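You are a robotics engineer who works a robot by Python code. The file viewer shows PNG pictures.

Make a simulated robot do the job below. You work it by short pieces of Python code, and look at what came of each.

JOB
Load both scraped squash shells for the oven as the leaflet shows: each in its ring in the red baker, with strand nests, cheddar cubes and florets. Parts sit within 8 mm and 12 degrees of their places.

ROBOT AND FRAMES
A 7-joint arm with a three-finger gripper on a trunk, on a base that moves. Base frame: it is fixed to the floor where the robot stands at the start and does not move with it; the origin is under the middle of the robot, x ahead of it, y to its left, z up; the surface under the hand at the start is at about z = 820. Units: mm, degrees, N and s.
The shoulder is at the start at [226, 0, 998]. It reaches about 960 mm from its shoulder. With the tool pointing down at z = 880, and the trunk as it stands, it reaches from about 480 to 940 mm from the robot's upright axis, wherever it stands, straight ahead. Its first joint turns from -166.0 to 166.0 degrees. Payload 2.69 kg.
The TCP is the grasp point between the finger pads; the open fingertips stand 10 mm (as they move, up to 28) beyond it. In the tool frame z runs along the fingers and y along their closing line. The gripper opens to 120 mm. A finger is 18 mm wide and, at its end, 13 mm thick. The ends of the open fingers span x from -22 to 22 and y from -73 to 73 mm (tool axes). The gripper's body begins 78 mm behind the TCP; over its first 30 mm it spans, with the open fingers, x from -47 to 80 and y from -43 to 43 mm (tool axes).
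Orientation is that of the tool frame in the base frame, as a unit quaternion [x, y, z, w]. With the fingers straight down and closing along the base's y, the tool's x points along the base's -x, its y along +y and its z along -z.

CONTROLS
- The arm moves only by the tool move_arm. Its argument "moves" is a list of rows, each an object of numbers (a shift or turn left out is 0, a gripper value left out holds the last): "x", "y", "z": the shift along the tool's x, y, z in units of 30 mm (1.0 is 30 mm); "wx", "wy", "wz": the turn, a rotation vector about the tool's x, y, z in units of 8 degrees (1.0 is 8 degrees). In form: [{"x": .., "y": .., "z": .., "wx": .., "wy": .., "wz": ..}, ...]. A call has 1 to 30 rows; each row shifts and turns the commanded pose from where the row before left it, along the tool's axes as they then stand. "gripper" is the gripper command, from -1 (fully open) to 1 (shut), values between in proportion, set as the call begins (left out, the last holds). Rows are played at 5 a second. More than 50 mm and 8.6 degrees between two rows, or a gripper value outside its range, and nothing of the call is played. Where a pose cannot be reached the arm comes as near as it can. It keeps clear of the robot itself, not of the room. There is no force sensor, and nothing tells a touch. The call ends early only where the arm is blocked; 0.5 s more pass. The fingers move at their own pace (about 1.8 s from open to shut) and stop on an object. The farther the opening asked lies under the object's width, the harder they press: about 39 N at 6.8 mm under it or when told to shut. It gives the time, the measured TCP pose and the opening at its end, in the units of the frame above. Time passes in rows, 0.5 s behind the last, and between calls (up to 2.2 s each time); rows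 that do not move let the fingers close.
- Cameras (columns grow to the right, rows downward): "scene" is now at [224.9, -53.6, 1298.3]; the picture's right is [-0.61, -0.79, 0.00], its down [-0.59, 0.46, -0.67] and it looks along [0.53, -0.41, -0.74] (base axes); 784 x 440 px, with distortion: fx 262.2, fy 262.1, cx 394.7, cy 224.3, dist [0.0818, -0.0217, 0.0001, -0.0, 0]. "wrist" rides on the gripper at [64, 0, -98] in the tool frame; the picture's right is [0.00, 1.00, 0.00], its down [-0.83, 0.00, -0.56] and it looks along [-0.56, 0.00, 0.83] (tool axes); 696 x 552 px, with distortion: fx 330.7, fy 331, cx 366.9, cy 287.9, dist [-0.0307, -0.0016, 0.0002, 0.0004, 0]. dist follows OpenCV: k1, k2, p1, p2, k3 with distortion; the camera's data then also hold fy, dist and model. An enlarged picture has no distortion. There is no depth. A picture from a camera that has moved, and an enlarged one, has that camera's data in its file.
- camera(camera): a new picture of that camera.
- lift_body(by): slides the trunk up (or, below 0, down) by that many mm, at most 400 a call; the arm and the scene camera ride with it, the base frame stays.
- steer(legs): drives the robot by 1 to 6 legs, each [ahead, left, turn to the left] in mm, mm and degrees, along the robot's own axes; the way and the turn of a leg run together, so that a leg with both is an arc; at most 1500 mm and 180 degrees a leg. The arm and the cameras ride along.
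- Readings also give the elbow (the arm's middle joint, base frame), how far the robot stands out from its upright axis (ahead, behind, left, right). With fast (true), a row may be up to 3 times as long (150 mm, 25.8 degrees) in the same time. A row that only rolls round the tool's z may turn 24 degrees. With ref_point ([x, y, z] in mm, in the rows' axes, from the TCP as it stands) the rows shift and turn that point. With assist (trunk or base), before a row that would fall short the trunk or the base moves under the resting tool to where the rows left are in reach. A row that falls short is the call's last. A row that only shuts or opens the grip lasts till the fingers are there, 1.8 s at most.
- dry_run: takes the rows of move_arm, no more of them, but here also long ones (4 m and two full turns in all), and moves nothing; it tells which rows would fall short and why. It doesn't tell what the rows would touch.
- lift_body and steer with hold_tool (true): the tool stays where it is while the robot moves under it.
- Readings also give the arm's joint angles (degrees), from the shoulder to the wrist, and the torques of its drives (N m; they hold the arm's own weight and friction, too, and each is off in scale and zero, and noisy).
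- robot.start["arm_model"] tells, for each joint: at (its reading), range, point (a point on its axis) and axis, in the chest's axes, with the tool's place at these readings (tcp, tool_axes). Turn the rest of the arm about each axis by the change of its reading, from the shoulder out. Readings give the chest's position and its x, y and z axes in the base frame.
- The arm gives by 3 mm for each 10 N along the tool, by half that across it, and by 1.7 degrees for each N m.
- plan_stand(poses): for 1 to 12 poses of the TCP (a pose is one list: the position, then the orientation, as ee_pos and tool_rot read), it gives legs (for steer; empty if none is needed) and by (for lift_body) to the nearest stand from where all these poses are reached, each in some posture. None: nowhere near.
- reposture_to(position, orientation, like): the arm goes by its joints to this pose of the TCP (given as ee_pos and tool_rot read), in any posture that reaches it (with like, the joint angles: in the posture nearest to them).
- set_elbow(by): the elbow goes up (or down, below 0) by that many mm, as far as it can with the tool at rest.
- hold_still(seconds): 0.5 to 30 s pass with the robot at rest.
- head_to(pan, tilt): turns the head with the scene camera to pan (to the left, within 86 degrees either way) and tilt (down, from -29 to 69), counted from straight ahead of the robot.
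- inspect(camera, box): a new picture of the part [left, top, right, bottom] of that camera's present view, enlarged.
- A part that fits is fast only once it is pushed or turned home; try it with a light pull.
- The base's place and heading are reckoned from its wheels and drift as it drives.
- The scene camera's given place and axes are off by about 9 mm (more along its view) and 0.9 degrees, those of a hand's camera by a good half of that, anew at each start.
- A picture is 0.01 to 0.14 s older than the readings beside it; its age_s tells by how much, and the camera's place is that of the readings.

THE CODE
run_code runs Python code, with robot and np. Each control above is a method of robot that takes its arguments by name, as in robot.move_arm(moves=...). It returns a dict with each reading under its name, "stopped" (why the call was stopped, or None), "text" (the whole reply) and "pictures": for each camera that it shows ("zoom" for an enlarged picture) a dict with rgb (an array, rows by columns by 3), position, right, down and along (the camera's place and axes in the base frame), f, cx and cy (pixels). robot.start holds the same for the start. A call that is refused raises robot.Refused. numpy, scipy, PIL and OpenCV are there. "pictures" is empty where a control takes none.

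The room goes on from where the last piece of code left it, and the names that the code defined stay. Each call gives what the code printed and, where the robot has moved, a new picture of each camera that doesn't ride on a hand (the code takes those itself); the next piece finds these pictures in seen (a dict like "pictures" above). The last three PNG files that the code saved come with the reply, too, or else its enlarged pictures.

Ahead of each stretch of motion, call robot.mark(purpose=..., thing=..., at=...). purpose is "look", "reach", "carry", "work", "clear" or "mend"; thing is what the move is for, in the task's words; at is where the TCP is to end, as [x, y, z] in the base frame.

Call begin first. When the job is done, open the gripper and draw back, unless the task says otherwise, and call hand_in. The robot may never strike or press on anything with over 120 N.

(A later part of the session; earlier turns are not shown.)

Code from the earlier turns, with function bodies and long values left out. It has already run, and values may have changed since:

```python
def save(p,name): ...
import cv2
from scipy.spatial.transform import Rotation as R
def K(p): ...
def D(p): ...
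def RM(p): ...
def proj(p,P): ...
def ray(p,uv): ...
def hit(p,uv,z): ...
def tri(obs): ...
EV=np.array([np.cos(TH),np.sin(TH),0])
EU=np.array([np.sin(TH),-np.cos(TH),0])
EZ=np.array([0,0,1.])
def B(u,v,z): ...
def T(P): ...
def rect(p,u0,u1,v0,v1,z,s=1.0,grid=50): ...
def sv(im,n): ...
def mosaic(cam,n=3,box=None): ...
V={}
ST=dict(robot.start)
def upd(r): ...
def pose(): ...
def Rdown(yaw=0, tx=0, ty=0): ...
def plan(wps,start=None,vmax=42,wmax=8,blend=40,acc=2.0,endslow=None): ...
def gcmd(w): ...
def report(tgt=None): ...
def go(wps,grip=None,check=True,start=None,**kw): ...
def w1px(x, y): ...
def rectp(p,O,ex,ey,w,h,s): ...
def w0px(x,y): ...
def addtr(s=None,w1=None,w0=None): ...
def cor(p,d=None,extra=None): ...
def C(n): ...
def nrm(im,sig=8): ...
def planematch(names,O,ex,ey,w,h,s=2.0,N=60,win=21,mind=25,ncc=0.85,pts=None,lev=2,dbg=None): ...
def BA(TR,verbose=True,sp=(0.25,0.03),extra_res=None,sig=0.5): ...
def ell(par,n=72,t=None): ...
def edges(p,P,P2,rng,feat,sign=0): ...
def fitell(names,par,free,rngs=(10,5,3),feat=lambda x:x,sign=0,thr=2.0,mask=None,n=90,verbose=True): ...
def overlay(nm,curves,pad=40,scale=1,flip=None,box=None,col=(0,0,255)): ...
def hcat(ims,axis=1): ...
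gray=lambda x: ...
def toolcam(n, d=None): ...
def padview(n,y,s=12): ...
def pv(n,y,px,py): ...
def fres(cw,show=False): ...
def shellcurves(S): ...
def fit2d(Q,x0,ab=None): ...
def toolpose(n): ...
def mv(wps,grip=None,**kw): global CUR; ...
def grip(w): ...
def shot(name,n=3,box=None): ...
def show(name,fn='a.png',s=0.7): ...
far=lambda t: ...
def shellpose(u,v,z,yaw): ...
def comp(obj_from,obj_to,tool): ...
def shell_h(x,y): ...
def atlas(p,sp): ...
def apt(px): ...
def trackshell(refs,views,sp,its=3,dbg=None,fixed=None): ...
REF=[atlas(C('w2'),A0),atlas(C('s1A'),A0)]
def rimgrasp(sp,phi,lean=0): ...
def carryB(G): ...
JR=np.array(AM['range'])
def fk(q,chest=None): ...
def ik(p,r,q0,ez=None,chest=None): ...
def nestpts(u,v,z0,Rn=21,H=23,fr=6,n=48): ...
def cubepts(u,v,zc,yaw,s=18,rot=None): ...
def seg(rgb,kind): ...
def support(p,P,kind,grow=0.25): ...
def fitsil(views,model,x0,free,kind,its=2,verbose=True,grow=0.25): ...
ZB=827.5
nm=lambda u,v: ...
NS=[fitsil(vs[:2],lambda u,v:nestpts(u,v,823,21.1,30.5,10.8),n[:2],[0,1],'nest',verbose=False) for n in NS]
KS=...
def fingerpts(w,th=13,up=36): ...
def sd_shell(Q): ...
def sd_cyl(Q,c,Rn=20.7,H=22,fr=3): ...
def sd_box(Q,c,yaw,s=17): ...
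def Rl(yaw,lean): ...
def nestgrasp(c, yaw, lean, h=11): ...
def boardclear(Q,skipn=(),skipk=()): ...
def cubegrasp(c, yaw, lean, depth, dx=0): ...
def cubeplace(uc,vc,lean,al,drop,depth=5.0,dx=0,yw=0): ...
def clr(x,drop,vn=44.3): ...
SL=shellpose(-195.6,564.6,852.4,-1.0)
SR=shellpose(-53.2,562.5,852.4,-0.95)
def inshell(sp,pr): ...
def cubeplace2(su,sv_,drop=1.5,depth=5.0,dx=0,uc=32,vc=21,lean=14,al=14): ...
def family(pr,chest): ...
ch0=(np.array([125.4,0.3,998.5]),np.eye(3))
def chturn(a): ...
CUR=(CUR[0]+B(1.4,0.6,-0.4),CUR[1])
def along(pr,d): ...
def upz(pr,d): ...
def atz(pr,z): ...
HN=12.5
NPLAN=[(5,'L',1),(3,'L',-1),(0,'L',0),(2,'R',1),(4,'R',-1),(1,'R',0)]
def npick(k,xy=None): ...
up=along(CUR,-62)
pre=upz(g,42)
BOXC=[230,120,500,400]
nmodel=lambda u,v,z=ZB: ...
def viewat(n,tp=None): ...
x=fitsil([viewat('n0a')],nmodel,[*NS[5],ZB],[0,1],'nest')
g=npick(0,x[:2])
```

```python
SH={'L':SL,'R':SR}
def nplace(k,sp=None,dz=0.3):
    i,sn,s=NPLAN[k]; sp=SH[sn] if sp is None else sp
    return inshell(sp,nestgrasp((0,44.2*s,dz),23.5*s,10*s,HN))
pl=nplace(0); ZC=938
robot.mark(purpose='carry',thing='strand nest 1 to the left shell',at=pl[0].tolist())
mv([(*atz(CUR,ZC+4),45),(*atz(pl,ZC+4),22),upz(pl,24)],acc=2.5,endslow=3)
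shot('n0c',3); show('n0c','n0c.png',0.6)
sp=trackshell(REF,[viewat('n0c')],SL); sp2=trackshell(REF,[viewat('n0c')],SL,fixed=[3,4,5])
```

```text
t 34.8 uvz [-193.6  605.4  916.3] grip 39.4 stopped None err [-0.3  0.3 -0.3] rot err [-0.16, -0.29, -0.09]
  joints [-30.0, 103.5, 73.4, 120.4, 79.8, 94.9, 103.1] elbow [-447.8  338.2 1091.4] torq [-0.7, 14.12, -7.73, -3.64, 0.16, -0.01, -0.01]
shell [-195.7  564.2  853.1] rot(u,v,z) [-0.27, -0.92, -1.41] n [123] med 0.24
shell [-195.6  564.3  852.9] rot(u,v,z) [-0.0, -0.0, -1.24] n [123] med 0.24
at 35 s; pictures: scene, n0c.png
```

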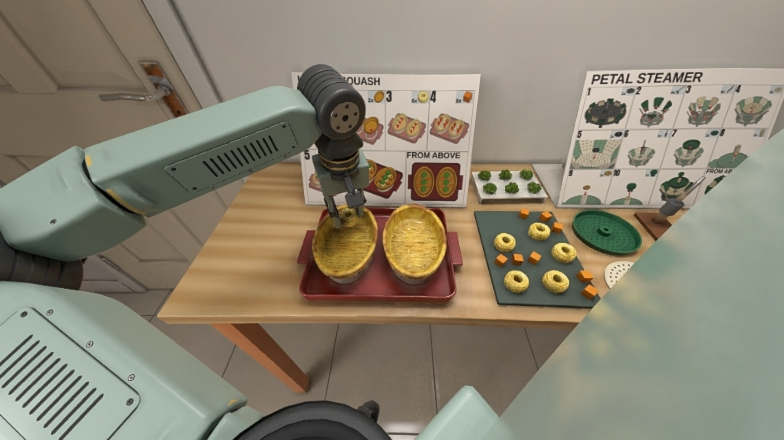

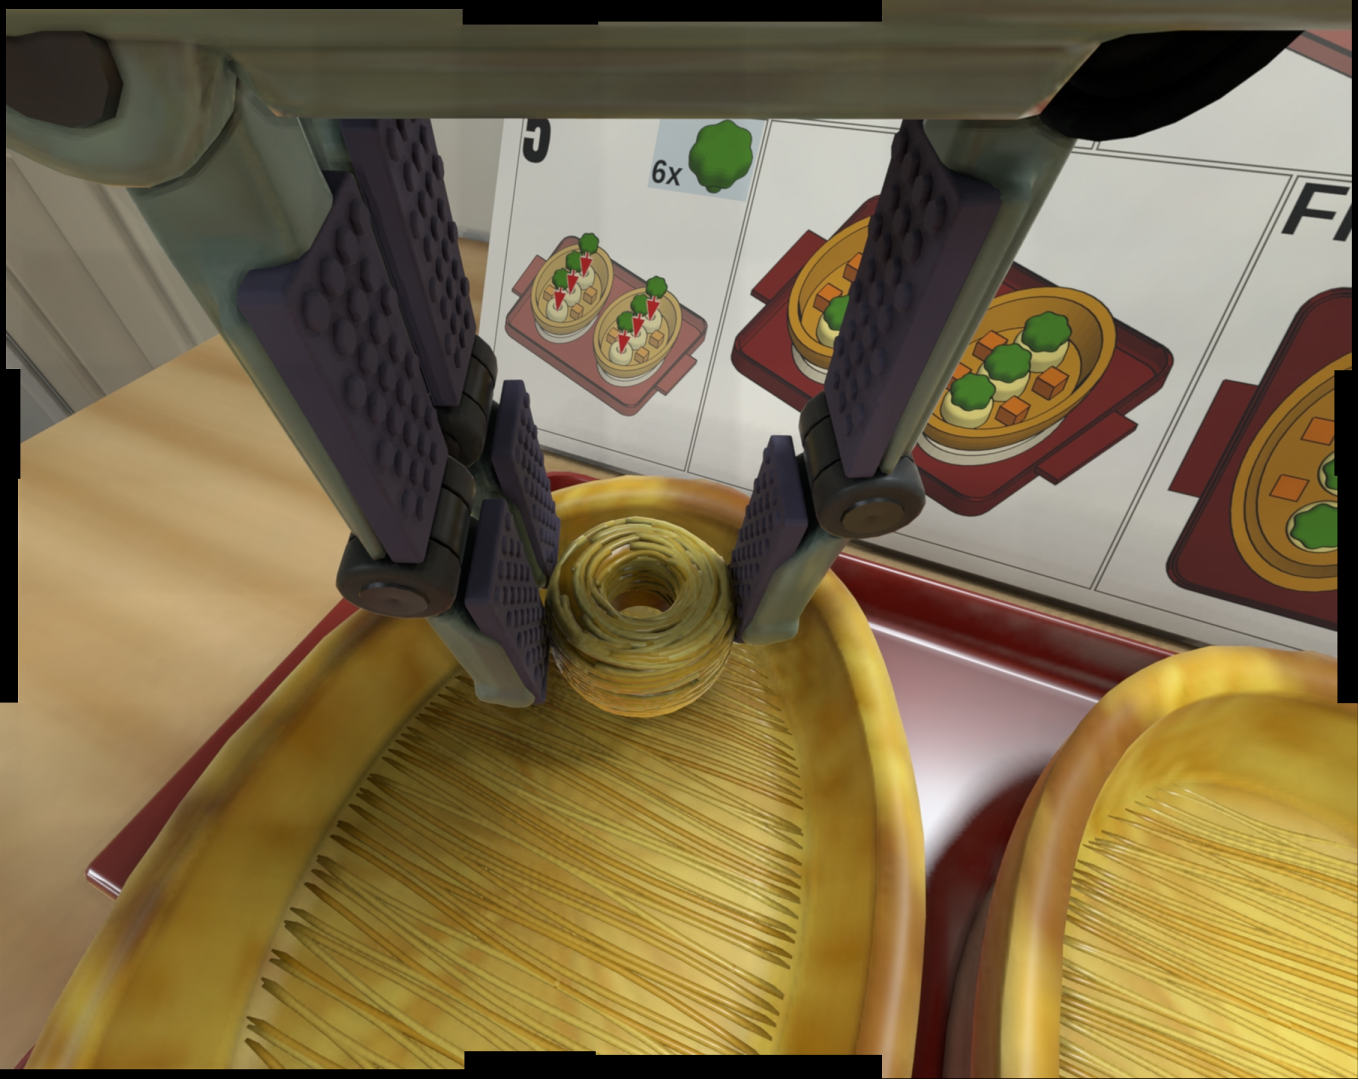

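```python
pl=nplace(0,dz=0.0)
mv([pl],vmax=9)
shot('n0d',3,[180,60,560,400])
sp2=trackshell(REF,[viewat('n0d')],SL,fixed=[3,4,5])
robot.mark(purpose='clear',thing='strand nest 1',at=atz(pl,ZC)[0].tolist())
grip(45)
shot('n0e',3,[180,60,560,400])
def nestin(n,sp,k):
    i,sn,s=NPLAN[k]; c=T(sp[0]+sp[1].apply(B(0,44.2*s,0))); return overlay(viewat(n),[nestpts(c[0],c[1],c[2],20.7,22,3,24)],scale=1.2,pad=130)
sv(hcat([nestin('n0d',SL,0),nestin('n0e',SL,0)]),'n0d.png')
def toNest(k):
    g=npick(k); robot.mark(purpose='reach',thing='strand nest %d'%(k+1),at=g[0].tolist())
    far=atz(g,ZC-6)
    mv([(*atz(CUR,ZC),22),(*far,45),upz(g,38)],acc=2.5,endslow=2.5)
    shot('na',3,[180,60,560,400]); i=NPLAN[k][0]
    x=fitsil([viewat('na')],nmodel,[*NS[i],ZB],[0,1],'nest'); print('expected',np.round(NS[i],1)); return x
x=toNest(1)
V['sa']=mosaic('scene',6,[305,195,455,295]); V['sa']['extra']=V['s1']['extra']; sv(V['sa']['rgb'],'sa.png')
```

```text
t 36.1 uvz [-192.9  606.   892.5] grip 39.4 stopped None err [0.4 0.8 0.2] rot err [-0.17, -0.29, -0.21]
  joints [-30.1, 102.0, 76.1, 121.9, 82.4, 93.2, 102.2] elbow [-455.7  335.  1082.3] torq [-0.86, 13.86, -7.23, -3.13, 0.33, -0.03, -0.01]
shell [-196.3  564.2  852.6] rot(u,v,z) [-0.0, 0.0, -1.0] n [55] med 0.33
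t 36.7 uvz [-192.9  606.   892.6] grip 44.3 stopped None err [0.4 0.8 0.3] rot err [-0.17, -0.29, -0.21]
  joints [-30.1, 102.0, 76.1, 121.9, 82.4, 93.2, 102.2] elbow [-455.7  335.  1082.3] torq [-0.7, 13.87, -7.29, -3.38, 0.25, 0.01, 0.03]
t 39.5 uvz [149.9 581.2 904.7] grip 44.3 stopped None err [-0.8 -0.3 -0.7] rot err [-0.44, 0.08, 0.07]
  joints [26.4, 103.5, 82.7, 90.8, 67.9, 102.8, 122.5] elbow [-178.7  524.5 1085.4] torq [-1.05, 18.55, -7.8, -2.29, -0.18, 0.17, -0.03]
[150.1, 577.5, 827.5] views 1 med [0.17]
expected [149.1 578. ]
at 40 s; pictures: scene, n0d.png, sa.png
```

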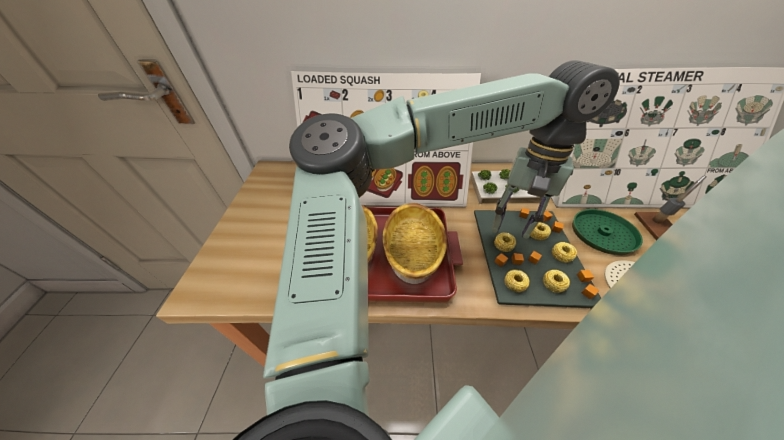

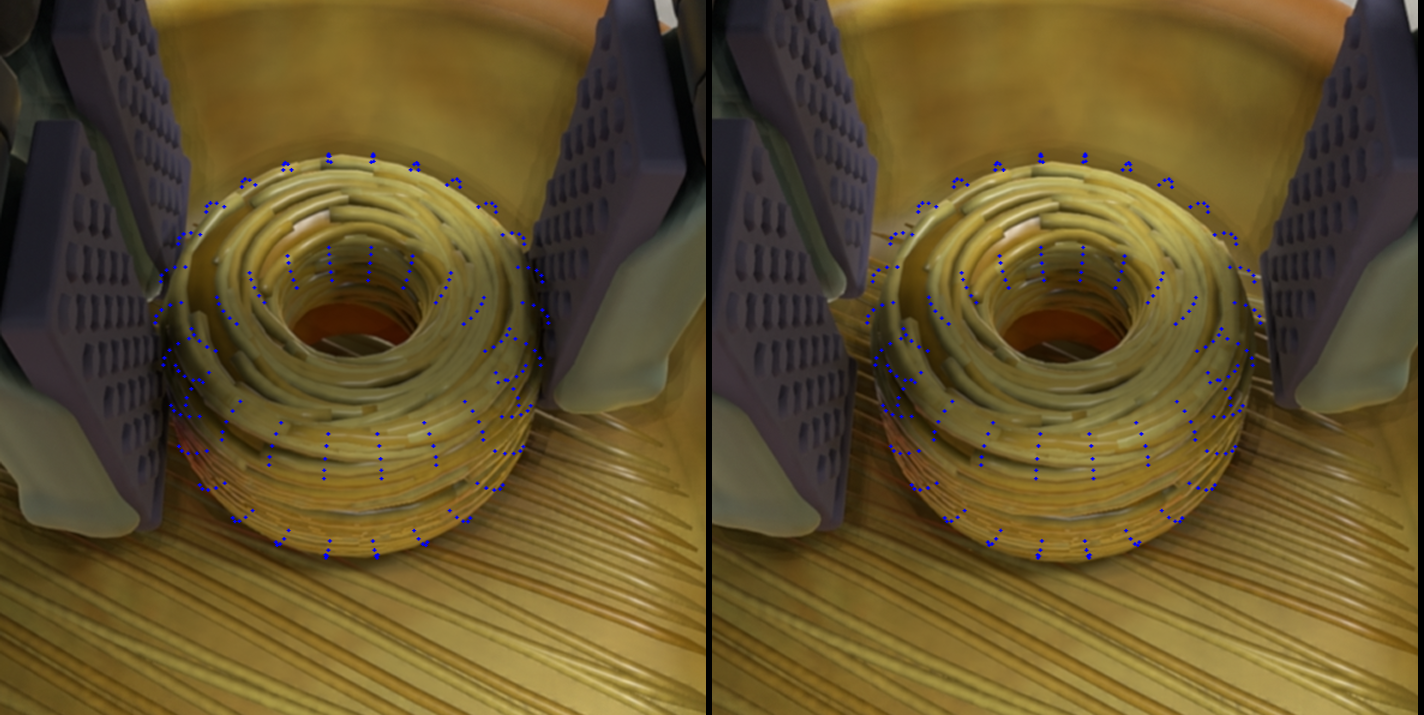

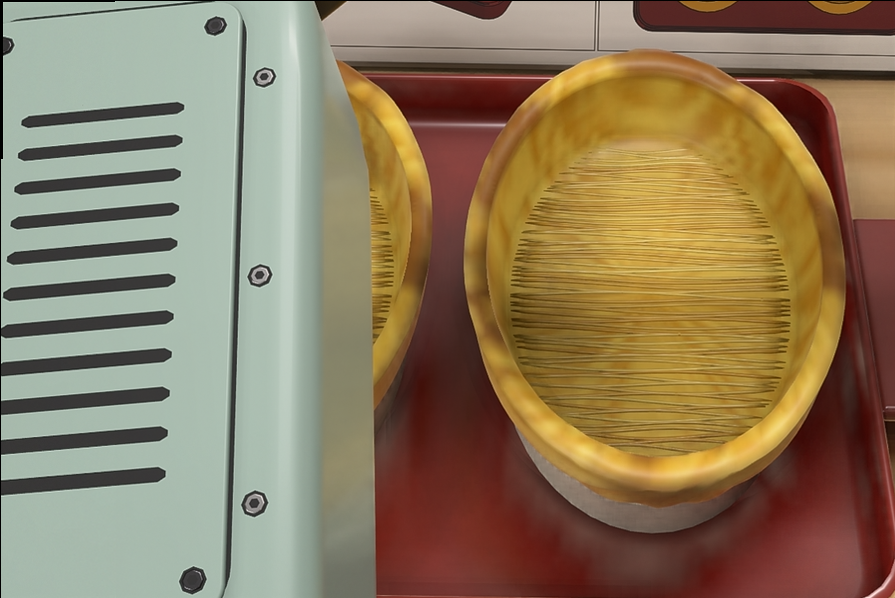

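```python
def doNest(k,x):
    g=npick(k,x[:2]); robot.mark(purpose='reach',thing='strand nest %d'%(k+1),at=g[0].tolist())
    mv([g],grip=53,vmax=13,acc=2.0); grip(36)
    assert 38<ST['grip_width']<42.5
    shot('nb',3,[280,180,480,350]); x2=fitsil([viewat('nb')],nmodel,[*x[:2],ZB],[0,1],'nest'); assert np.linalg.norm(x2[:2]-x[:2])<2
    pl=nplace(k,dz=-1.0); sn=NPLAN[k][1]
    robot.mark(purpose='carry',thing='strand nest %d to the %s shell'%(k+1,'left' if sn=='L' else 'right'),at=pl[0].tolist())
    mv([(*atz(CUR,ZC+4),45),(*atz(pl,ZC+4),22),pl],acc=2.5,endslow=6)
    shot('nd%d'%k,3,[130,20,600,440])
    return trackshell(REF,[viewat('nd%d'%k)],SH[sn],fixed=[3,4,5])
def nestview(n,sp,ss=(-1,0,1),scale=0.8):
    return overlay(viewat(n),[nestpts(*T(sp[0]+sp[1].apply(B(0,44.2*s,-1))),20.7,22,3,16) for s in ss],scale=scale,box=[0,0,V[n]['rgb'].shape[1],V[n]['rgb'].shape[0]])
sp=doNest(1,x); sv(nestview('nd1',SL,(-1,1)),'nd.png')
```

```text
t 40.9 uvz [150.6 582.8 867.2] grip 52.3 stopped None err [-1.1  1.7 -0.2] rot err [-0.43, 0.08, -0.02]
  joints [26.2, 100.7, 85.3, 92.5, 70.8, 99.9, 122.1] elbow [-180.3  531.4 1065. ] torq [-1.29, 18.32, -7.75, -1.84, -0.18, 0.15, 0.01]
t 41.8 uvz [150.5 582.7 867.2] grip 39.8 stopped None err [-1.2  1.6 -0.2] rot err [0.15, -0.28, 0.03]
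  joints [25.9, 100.5, 85.1, 92.8, 70.8, 99.5, 122.2] elbow [-182.1  529.7 1062.2] torq [-0.88, 18.71, -7.68, -2.13, -0.23, 0.24, -0.01]
[149.0, 576.8, 827.5] views 1 med [0.27]
t 45.2 uvz [-193.5  523.4  892.1] grip 39.8 stopped None err [ 1.2 -0.6  0.8] rot err [-0.02, 0.1, 0.01]
  joints [-31.7, 104.8, 76.7, 123.0, 65.2, 101.5, 148.6] elbow [-454.7  328.2 1098.1] torq [-0.69, 12.86, -6.03, -3.84, 0.11, 0.23, 0.02]
shell [-195.3  565.4  852.5] rot(u,v,z) [0.0, 0.0, -1.0] n [49] med 0.14
at 45 s; pictures: scene, nd.png
```

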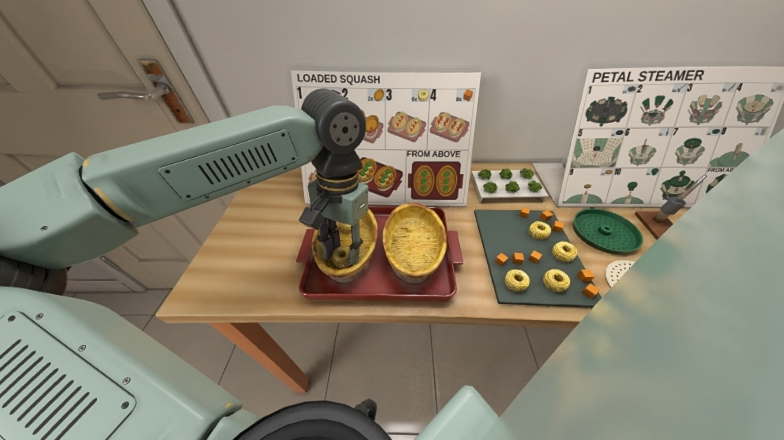

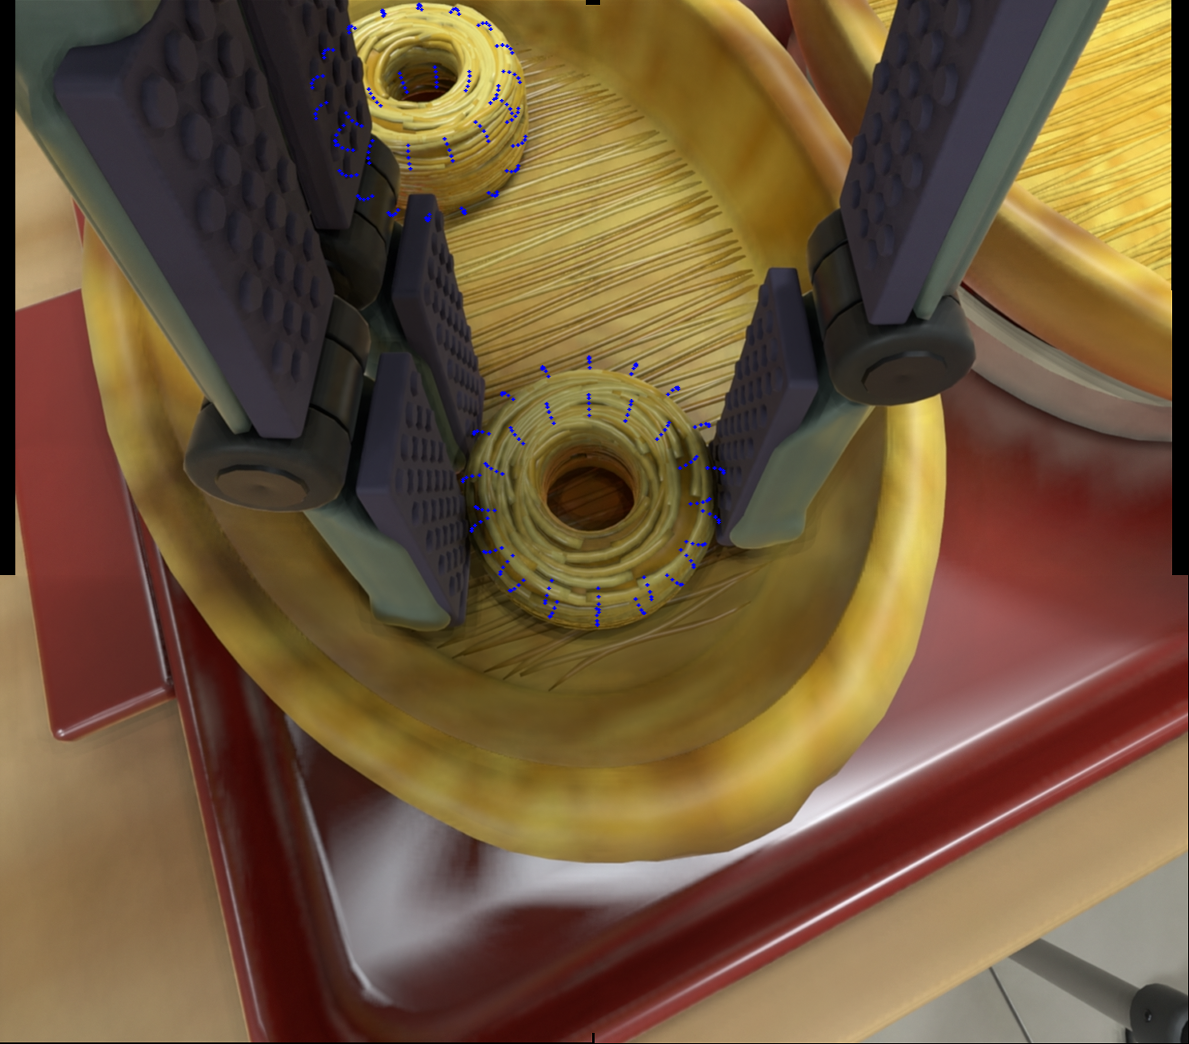

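```python
def relNest(k):
    robot.mark(purpose='clear',thing='strand nest %d'%(k+1),at=atz(CUR,ZC)[0].tolist()); grip(45)
relNest(1); x=toNest(2); assert np.linalg.norm(x[:2]-NS[0])<4
sp=doNest(2,x); sv(nestview('nd2',SL),'nd.png')
```

```text
t 45.7 uvz [-195.2  521.7  890.5] grip 45.2 stopped None err [-0.5 -2.3 -0.8] rot err [0.07, 0.04, 0.02]
  joints [-31.7, 104.7, 76.8, 123.0, 65.3, 101.4, 148.6] elbow [-457.   330.7 1090.8] torq [-0.64, 13.66, -6.66, -3.69, -0.14, 0.36, 0.0]
t 48.6 uvz [141.2 482.4 904.3] grip 45.2 stopped None err [-2.5  0.7 -1.5] rot err [-0.18, 0.18, -0.04]
  joints [19.2, 110.0, 79.6, 116.2, 67.4, 90.3, 82.0] elbow [-218.1  507.5 1125.6] torq [-0.54, 13.72, -7.27, -4.18, -0.05, -0.01, 0.02]
[145.1, 481.9, 827.5] views 1 med [0.24]
expected [143.8 481.7]
t 50.1 uvz [145.  481.1 866.9] grip 53.4 stopped None err [-0.  -0.8 -0.9] rot err [-0.32, 0.12, -0.04]
  joints [19.9, 107.5, 83.9, 118.2, 71.6, 87.2, 80.8] elbow [-216.1  511.  1109.4] torq [-1.03, 13.78, -7.08, -3.37, 0.03, 0.04, 0.06]
t 50.6 uvz [144.9 481.1 866.8] grip 39.4 stopped None err [-0.2 -0.8 -1. ] rot err [-0.32, 0.12, -0.04]
  joints [19.9, 107.5, 83.9, 118.2, 71.6, 87.2, 80.8] elbow [-216.1  511.  1109.4] torq [-0.8, 14.5, -7.26, -3.51, -0.06, 0.05, -0.01]
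[144.9, 482.6, 827.5] views 1 med [0.46]
t 54.0 uvz [-194.1  564.3  892.7] grip 39.4 stopped None err [ 1.5 -0.3  1. ] rot err [-0.15, -0.07, -0.04]
  joints [-32.4, 100.5, 74.6, 121.9, 72.9, 97.2, 127.2] elbow [-461.9  327.4 1075.1] torq [-1.05, 13.83, -7.36, -3.08, 0.0, -0.02, -0.02]
shell [-196.6  564.7  852.2] rot(u,v,z) [-0.0, 0.0, -1.01] n [71] med 0.23
at 54 s; pictures: scene, nd.png
```

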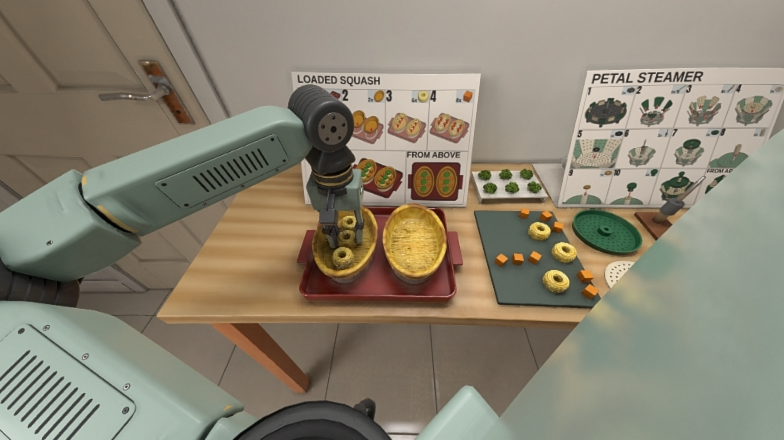

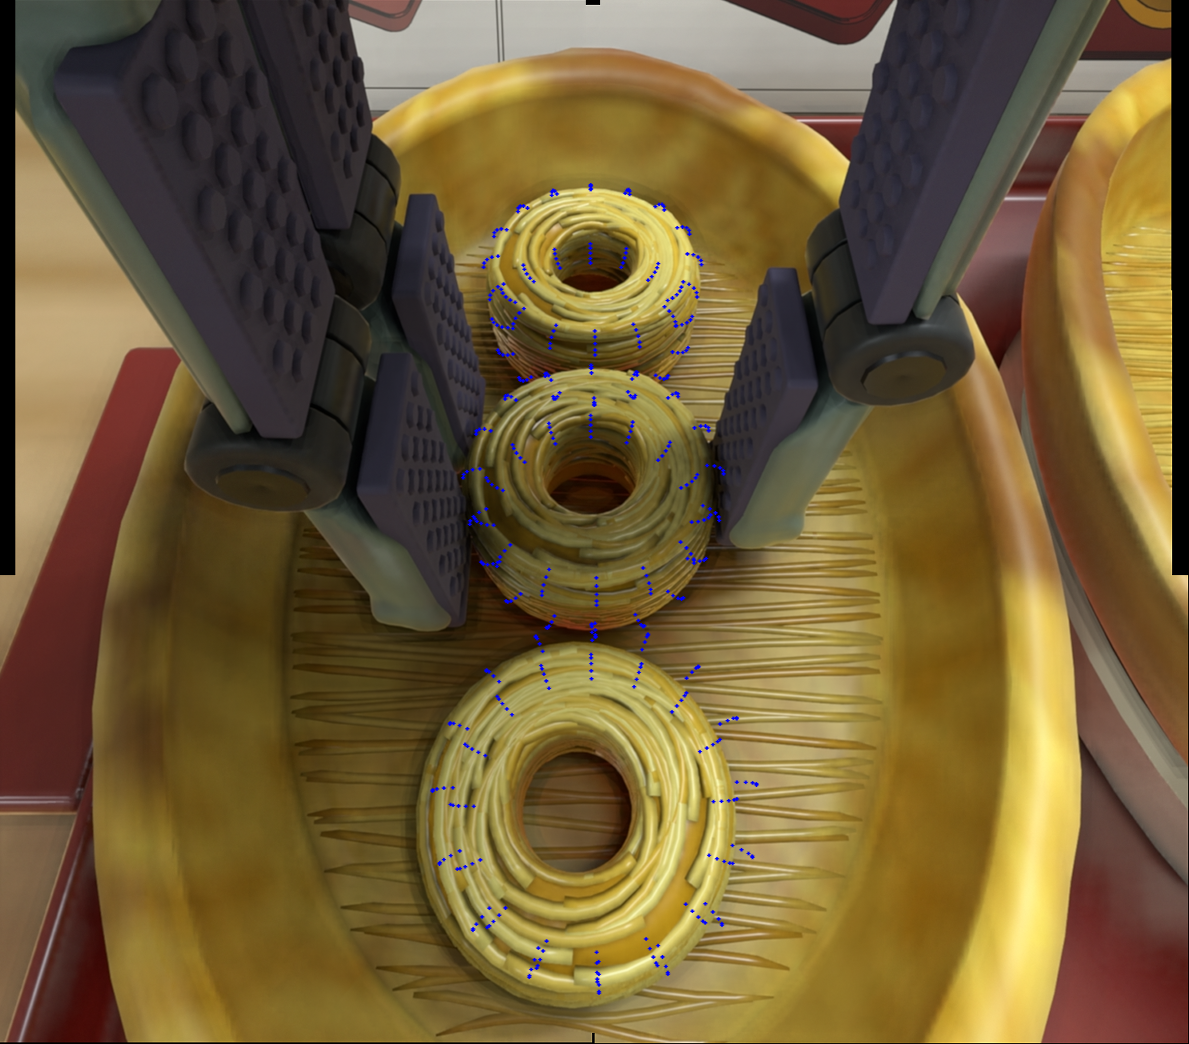

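```python
relNest(2); x=toNest(3); assert np.linalg.norm(x[:2]-NS[2])<4
V['sb']=mosaic('scene',6,[305,195,455,295]); V['sb']['extra']=V['s1']['extra']
sp=doNest(3,x); sv(nestview('nd3',SR,(1,)),'nd.png')
```

```text
t 54.6 uvz [-194.2  564.2  892.8] grip 44.9 stopped None err [ 1.4 -0.4  1.1] rot err [-0.15, -0.07, -0.04]
  joints [-32.4, 100.5, 74.6, 121.9, 72.9, 97.2, 127.2] elbow [-461.3  327.4 1075.8] torq [-0.77, 14.13, -7.01, -3.59, -0.02, 0.08, 0.03]
t 58.0 uvz [264.1 549.4 903.6] grip 44.9 stopped None err [ 0.3  1.4 -1.8] rot err [-0.13, -0.06, -0.1]
  joints [42.3, 112.1, 91.1, 91.1, 76.8, 93.2, 62.9] elbow [ -83.1  506.3 1130. ] torq [-0.83, 17.91, -7.79, -3.92, 0.27, 0.12, 0.05]
[260.6, 551.8, 827.5] views 1 med [0.1]
expected [262.3 551.7]
t 59.3 uvz [262.1 549.8 867. ] grip 52.7 stopped None err [-0.   1.6 -0.4] rot err [0.0, -0.07, 0.12]
  joints [42.1, 109.6, 93.6, 93.4, 79.4, 90.3, 61.3] elbow [ -82.8  513.  1115.9] torq [-1.24, 18.14, -7.32, -3.7, 0.25, 0.13, -0.01]
t 60.3 uvz [261.9 549.8 866.9] grip 40.0 stopped None err [-0.1  1.6 -0.5] rot err [0.0, -0.07, 0.12]
  joints [42.1, 109.6, 93.6, 93.4, 79.4, 90.3, 61.3] elbow [ -82.8  513.  1115.9] torq [-0.46, 18.37, -7.53, -4.0, 0.19, 0.24, -0.01]
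[260.2, 551.8, 827.5] views 1 med [0.22]
t 63.4 uvz [-50.6 603.1 892.6] grip 40.0 stopped None err [0.3 0.1 1.3] rot err [0.01, -0.07, 0.17]
  joints [-9.1, 104.2, 77.9, 120.1, 81.7, 94.3, 83.4] elbow [-369.6  438.  1094.9] torq [-1.19, 14.5, -7.11, -3.31, 0.2, 0.1, 0.01]
shell [-53.1 562.6 852.3] rot(u,v,z) [0.0, -0.0, -0.95] n [98] med 0.22
at 63 s; pictures: scene, nd.png
```

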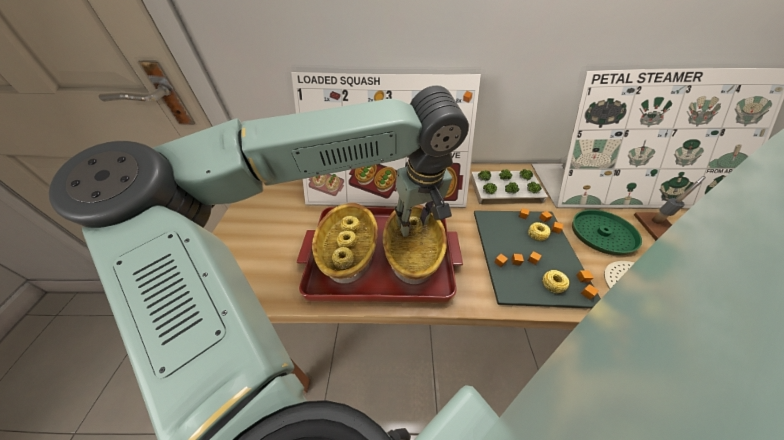

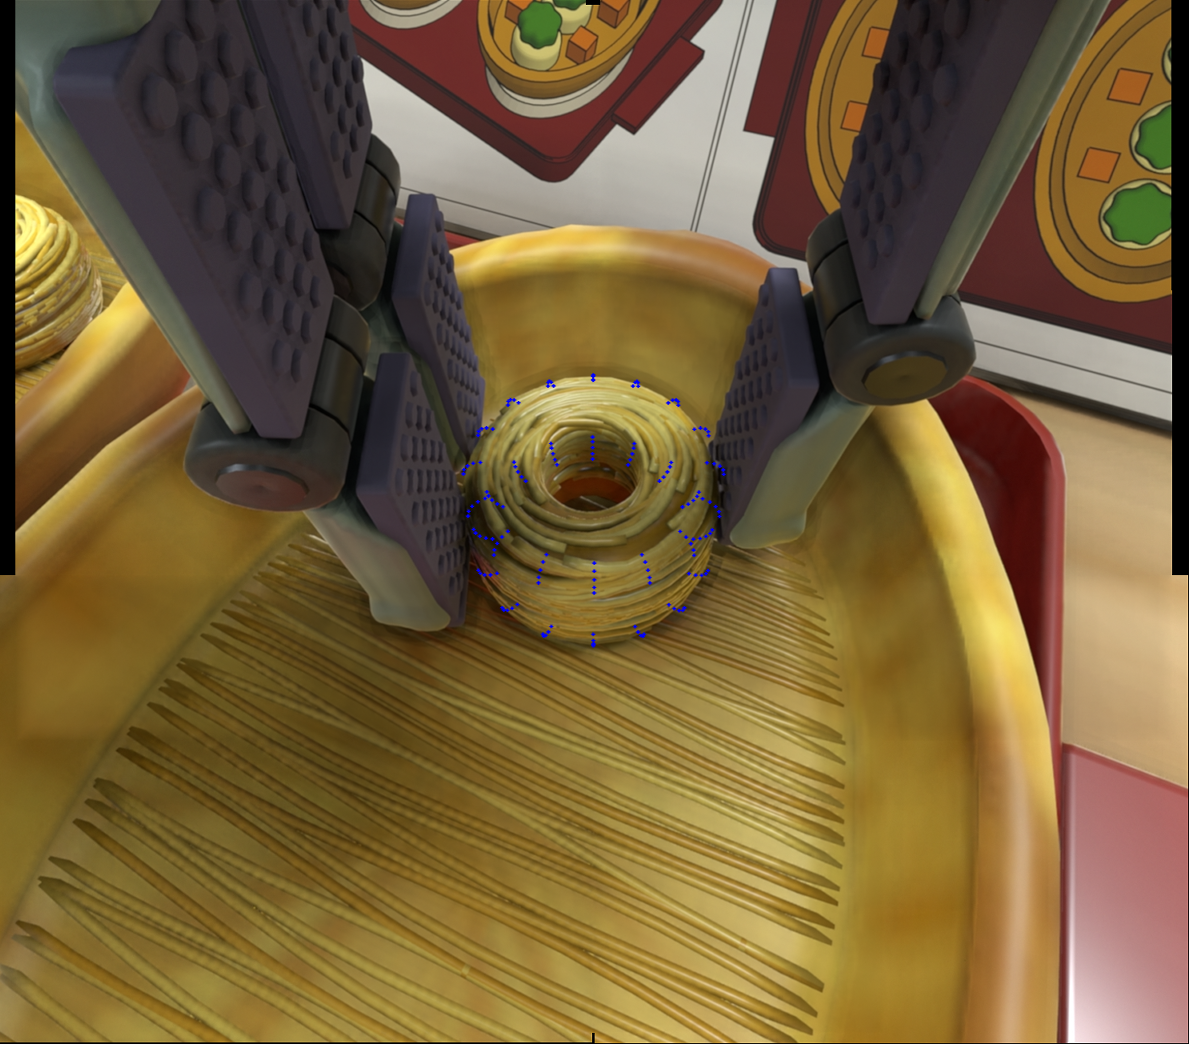

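```python
V['sc']=mosaic('scene',6,[305,195,395,295]); V['sc']['extra']=V['s1']['extra']
relNest(3); x=toNest(4); assert np.linalg.norm(x[:2]-NS[4])<4
sp=doNest(4,x); sv(nestview('nd4',SR,(1,-1)),'nd.png')
```

```text
t 64.0 uvz [-50.7 603.2 892.6] grip 45.2 stopped None err [0.3 0.2 1.3] rot err [0.01, -0.07, 0.17]
  joints [-9.2, 104.2, 77.9, 120.1, 81.7, 94.3, 83.4] elbow [-369.6  438.  1094.9] torq [-0.64, 14.21, -7.19, -3.68, 0.24, 0.13, 0.06]
t 66.6 uvz [235.  614.1 903.9] grip 45.2 stopped None err [-0.7 -0.  -1.5] rot err [-0.4, -0.08, -0.02]
  joints [42.2, 103.1, 86.9, 69.9, 71.0, 103.9, 128.2] elbow [ -82.9  522.7 1081. ] torq [-1.39, 21.8, -7.41, -2.19, -0.16, 0.21, -0.03]
[234.3, 609.9, 827.5] views 1 med [0.1]
expected [234.  610.5]
t 68.0 uvz [235.9 614.6 867.6] grip 53.2 stopped None err [-0.1  1.1  0.2] rot err [0.15, -0.28, 0.03]
  joints [41.1, 100.3, 88.4, 72.5, 72.9, 100.6, 127.6] elbow [ -88.7  528.5 1061.9] torq [-0.09, 20.68, -7.09, -2.45, -0.12, 0.13, 0.06]
t 69.1 uvz [236.  614.6 867.3] grip 39.5 stopped None err [ 0.   1.1 -0.1] rot err [0.15, -0.28, 0.03]
  joints [41.1, 100.2, 88.4, 72.5, 72.9, 100.5, 127.6] elbow [ -88.7  528.5 1061.9] torq [-0.93, 21.36, -7.55, -2.01, -0.2, 0.27, -0.01]
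[233.9, 609.2, 827.5] views 1 med [0.36]
t 72.3 uvz [-52.2 520.9 892.1] grip 39.2 stopped None err [ 0.1 -1.   0.8] rot err [-0.18, 0.05, -0.01]
  joints [-9.1, 103.0, 77.1, 121.1, 64.3, 100.4, 127.6] elbow [-377.3  439.8 1086.3] torq [-0.74, 13.89, -6.82, -2.92, -0.19, 0.14, -0.05]
shell [-53.  561.7 852.9] rot(u,v,z) [-0.0, 0.0, -0.95] n [44] med 0.12
at 72 s; pictures: scene, nd.png
```

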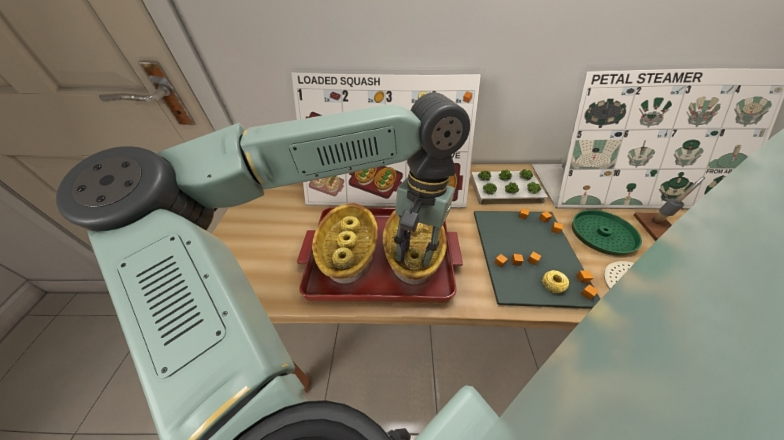

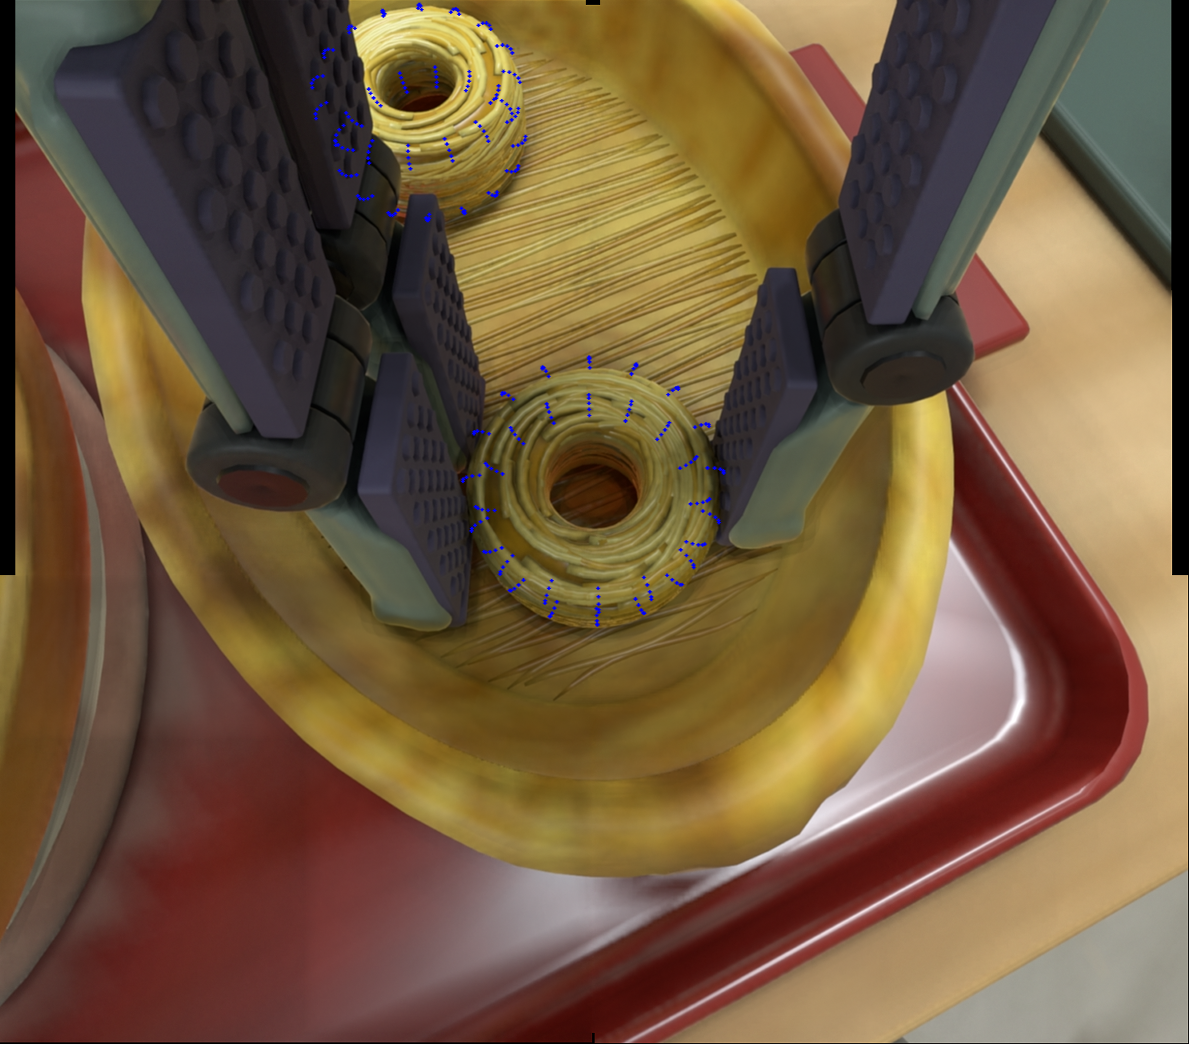

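```python
relNest(4); x=toNest(5); assert np.linalg.norm(x[:2]-NS[1])<4
shot('nf',3)
sp=doNest(5,x); sv(nestview('nd5',SR),'nd.png')
```

```text
t 72.9 uvz [-52.6 522.4 890.8] grip 44.7 stopped None err [-0.3  0.5 -0.5] rot err [-0.18, 0.05, -0.01]
  joints [-9.1, 102.9, 77.2, 121.2, 64.4, 100.4, 127.6] elbow [-377.3  439.8 1086.3] torq [-1.02, 13.58, -7.08, -3.2, -0.25, 0.27, 0.0]
t 75.3 uvz [218.7 481.9 903.7] grip 44.7 stopped None err [ 1.3 -0.5 -2.1] rot err [-0.22, 0.08, -0.29]
  joints [32.2, 110.4, 84.1, 105.5, 68.7, 90.2, 80.4] elbow [-140.   514.3 1127.2] torq [-1.6, 15.43, -7.9, -3.44, 0.0, 0.07, 0.03]
[216.0, 484.1, 827.5] views 1 med [0.07]
expected [217.3 482.5]
t 76.8 uvz [216.6 484.  867. ] grip 53.1 stopped None err [ 0.6 -0.1 -0.8] rot err [-0.22, 0.08, -0.15]
  joints [31.9, 107.8, 87.3, 107.6, 72.0, 87.3, 79.7] elbow [-143.1  521.3 1108. ] torq [-0.93, 16.1, -7.74, -3.43, -0.07, 0.08, -0.01]
t 77.8 uvz [216.9 483.7 867.4] grip 40.3 stopped None err [ 0.9 -0.4 -0.4] rot err [-0.22, 0.08, -0.15]
  joints [31.9, 107.9, 87.3, 107.6, 72.0, 87.3, 79.6] elbow [-143.1  521.3 1108. ] torq [-0.84, 15.62, -7.45, -3.53, -0.04, 0.1, 0.0]
[215.9, 483.7, 827.5] views 1 med [0.17]
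t 80.8 uvz [-53.7 563.2 893.1] grip 40.3 stopped None err [-0.5  0.7  1.4] rot err [-0.11, 0.04, -0.2]
  joints [-11.1, 100.5, 75.0, 120.9, 73.1, 97.4, 106.9] elbow [-387.6  430.8 1070.3] torq [-1.01, 13.59, -6.79, -2.7, -0.07, 0.12, -0.04]
shell [-52.6 561.7 852.4] rot(u,v,z) [0.0, 0.0, -0.96] n [72] med 0.15
at 81 s; pictures: scene, nd.png
```

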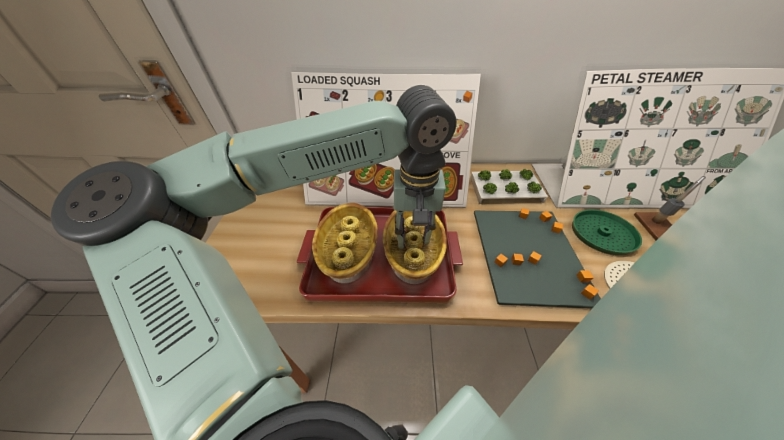

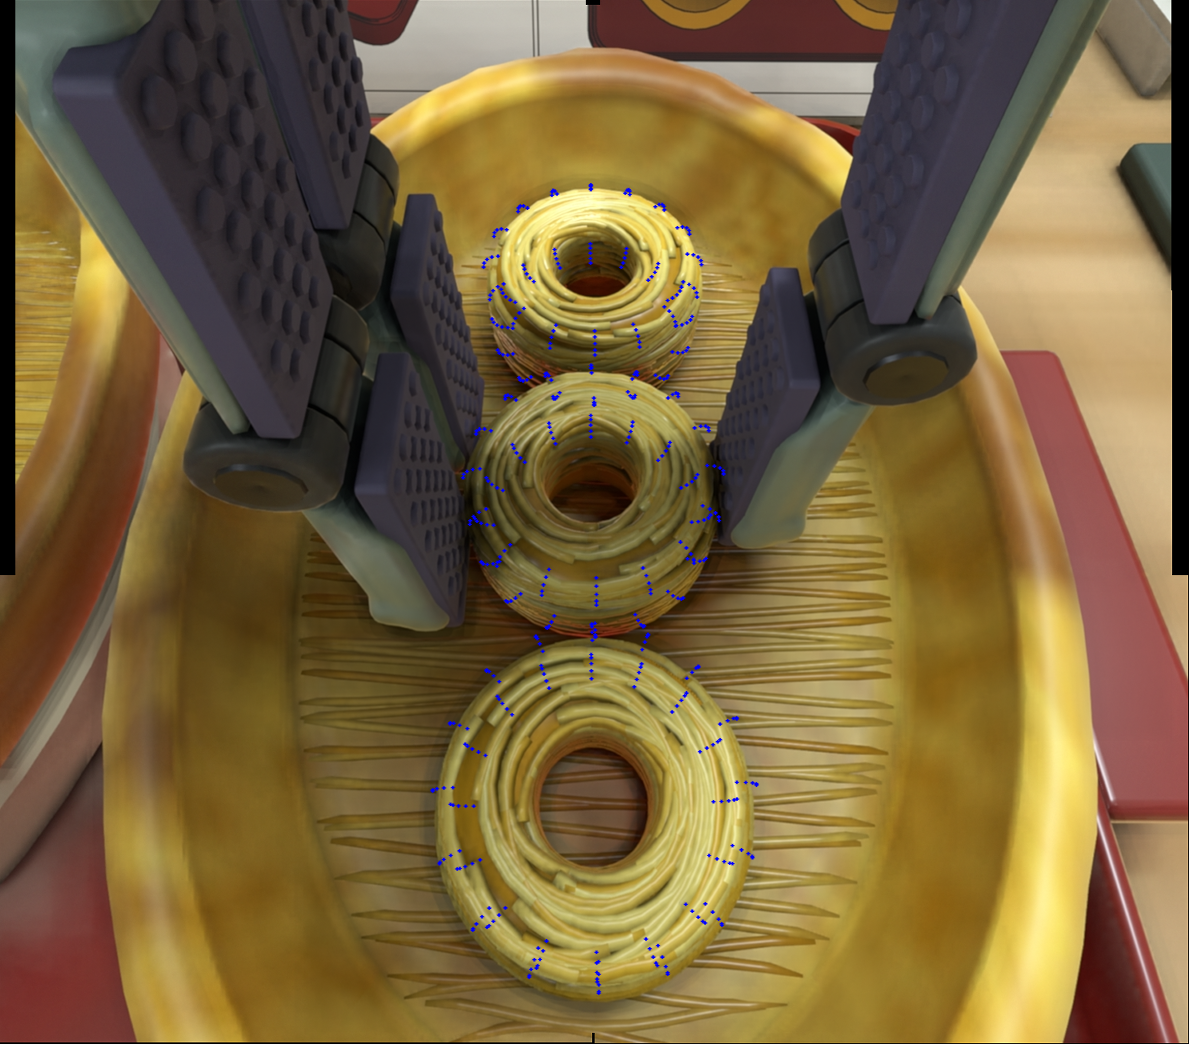

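```python
V['sd']=mosaic('scene',6,[305,195,455,295]); V['sd']['extra']=V['s1']['extra']
def shellrect(p,sp,z,s=6,marks=True):
    ex=sp[1].apply(EU);ey=-sp[1].apply(EV);im,_,_=rectp(p,sp[0]+EZ*z-ex*70-ey*100,ex,ey,140,200,s);im=im.copy()
    if marks:
        for vv in(-45,0,45):
            for rr in(7.5,20.5): cv2.circle(im,(int(70*s),int((100-vv)*s)),int(rr*s),(0,0,255),1,cv2.LINE_AA)
        for a in(-1,1):
            for b in(-1,1): cv2.rectangle(im,(int((70+a*30.7-8.5)*s),int((100-b*22.5-8.5)*s)),(int((70+a*30.7+8.5)*s),int((100-b*22.5+8.5)*s)),(0,0,255),1)
    return im
spL=trackshell(REF,[viewat('nd2')],SL,fixed=[3,4,5])
sv(hcat([shellrect(viewat('nd2'),spL,18,5),shellrect(C('sd'),SL,18,5),shellrect(viewat('nd5'),sp,18,5)]),'a.png')
for i,k in enumerate(KS):
    s=[]
    for kk in range(-1,4):
        yaw=k[3]+90*kk
        if not -100<yaw<265: continue
        o=[]
        for lean in(14,-14):
            p,r=cubegrasp(k[:3],yaw,lean,5.2);Q=T(p+r.apply(fingerpts(28)))
            d=[(sd_box(Q,kj[:3],kj[3]).min(),j) for j,kj in enumerate(KS) if j!=i];o.append(','.join('%d(%.0f)'%(j,dd) for dd,j in d if dd<5) or 'ok')
        s.append('%d: %s/%s'%(yaw,*o))
    print(i,np.round(k[:2]),' | '.join(s))
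```

```text
shell [-196.6  564.7  852.2] rot(u,v,z) [-0.0, 0.0, -1.01] n [71] med 0.23
0 [129. 532.] -49: ok/ok | 40: 1(0)/1(-1) | 130: 1(-3)/1(-1) | 220: 1(-2)/1(-7)
1 [163. 535.] -97: ok/ok | -7: 0(-4),2(-2)/0(-4),2(-3) | 82: 0(4)/0(4) | 172: 0(-3),2(-3)/0(-4),2(-2) | 262: ok/ok
2 [199. 538.] -41: 1(-4)/1(-1) | 48: 1(-1)/1(-6) | 138: 1(5)/ok | 228: 1(4)/1(3)
3 [279. 496.] -88: 4(-4)/4(-3) | 1: 4(3)/4(3) | 91: 4(-3)/4(-4) | 181: ok/ok
4 [271. 463.] -51: 3(-1)/3(-5) | 38: 3(0)/3(1) | 128: ok/ok | 218: 3(-8)/3(-2)
5 [280. 624.] -26: 6(-1)/6(-5) | 63: 6(5)/ok | 153: 6(5)/6(4) | 243: 6(-4)/6(-1)
6 [268. 660.] -68: 5(-1),7(5)/5(-1) | 21: 7(2)/7(2) | 111: 5(1)/5(0) | 201: ok/ok
7 [221. 670.] -31: ok/ok | 58: ok/ok | 148: ok/ok | 238: ok/ok
at 81 s; pictures: none, as the robot has not moved
```

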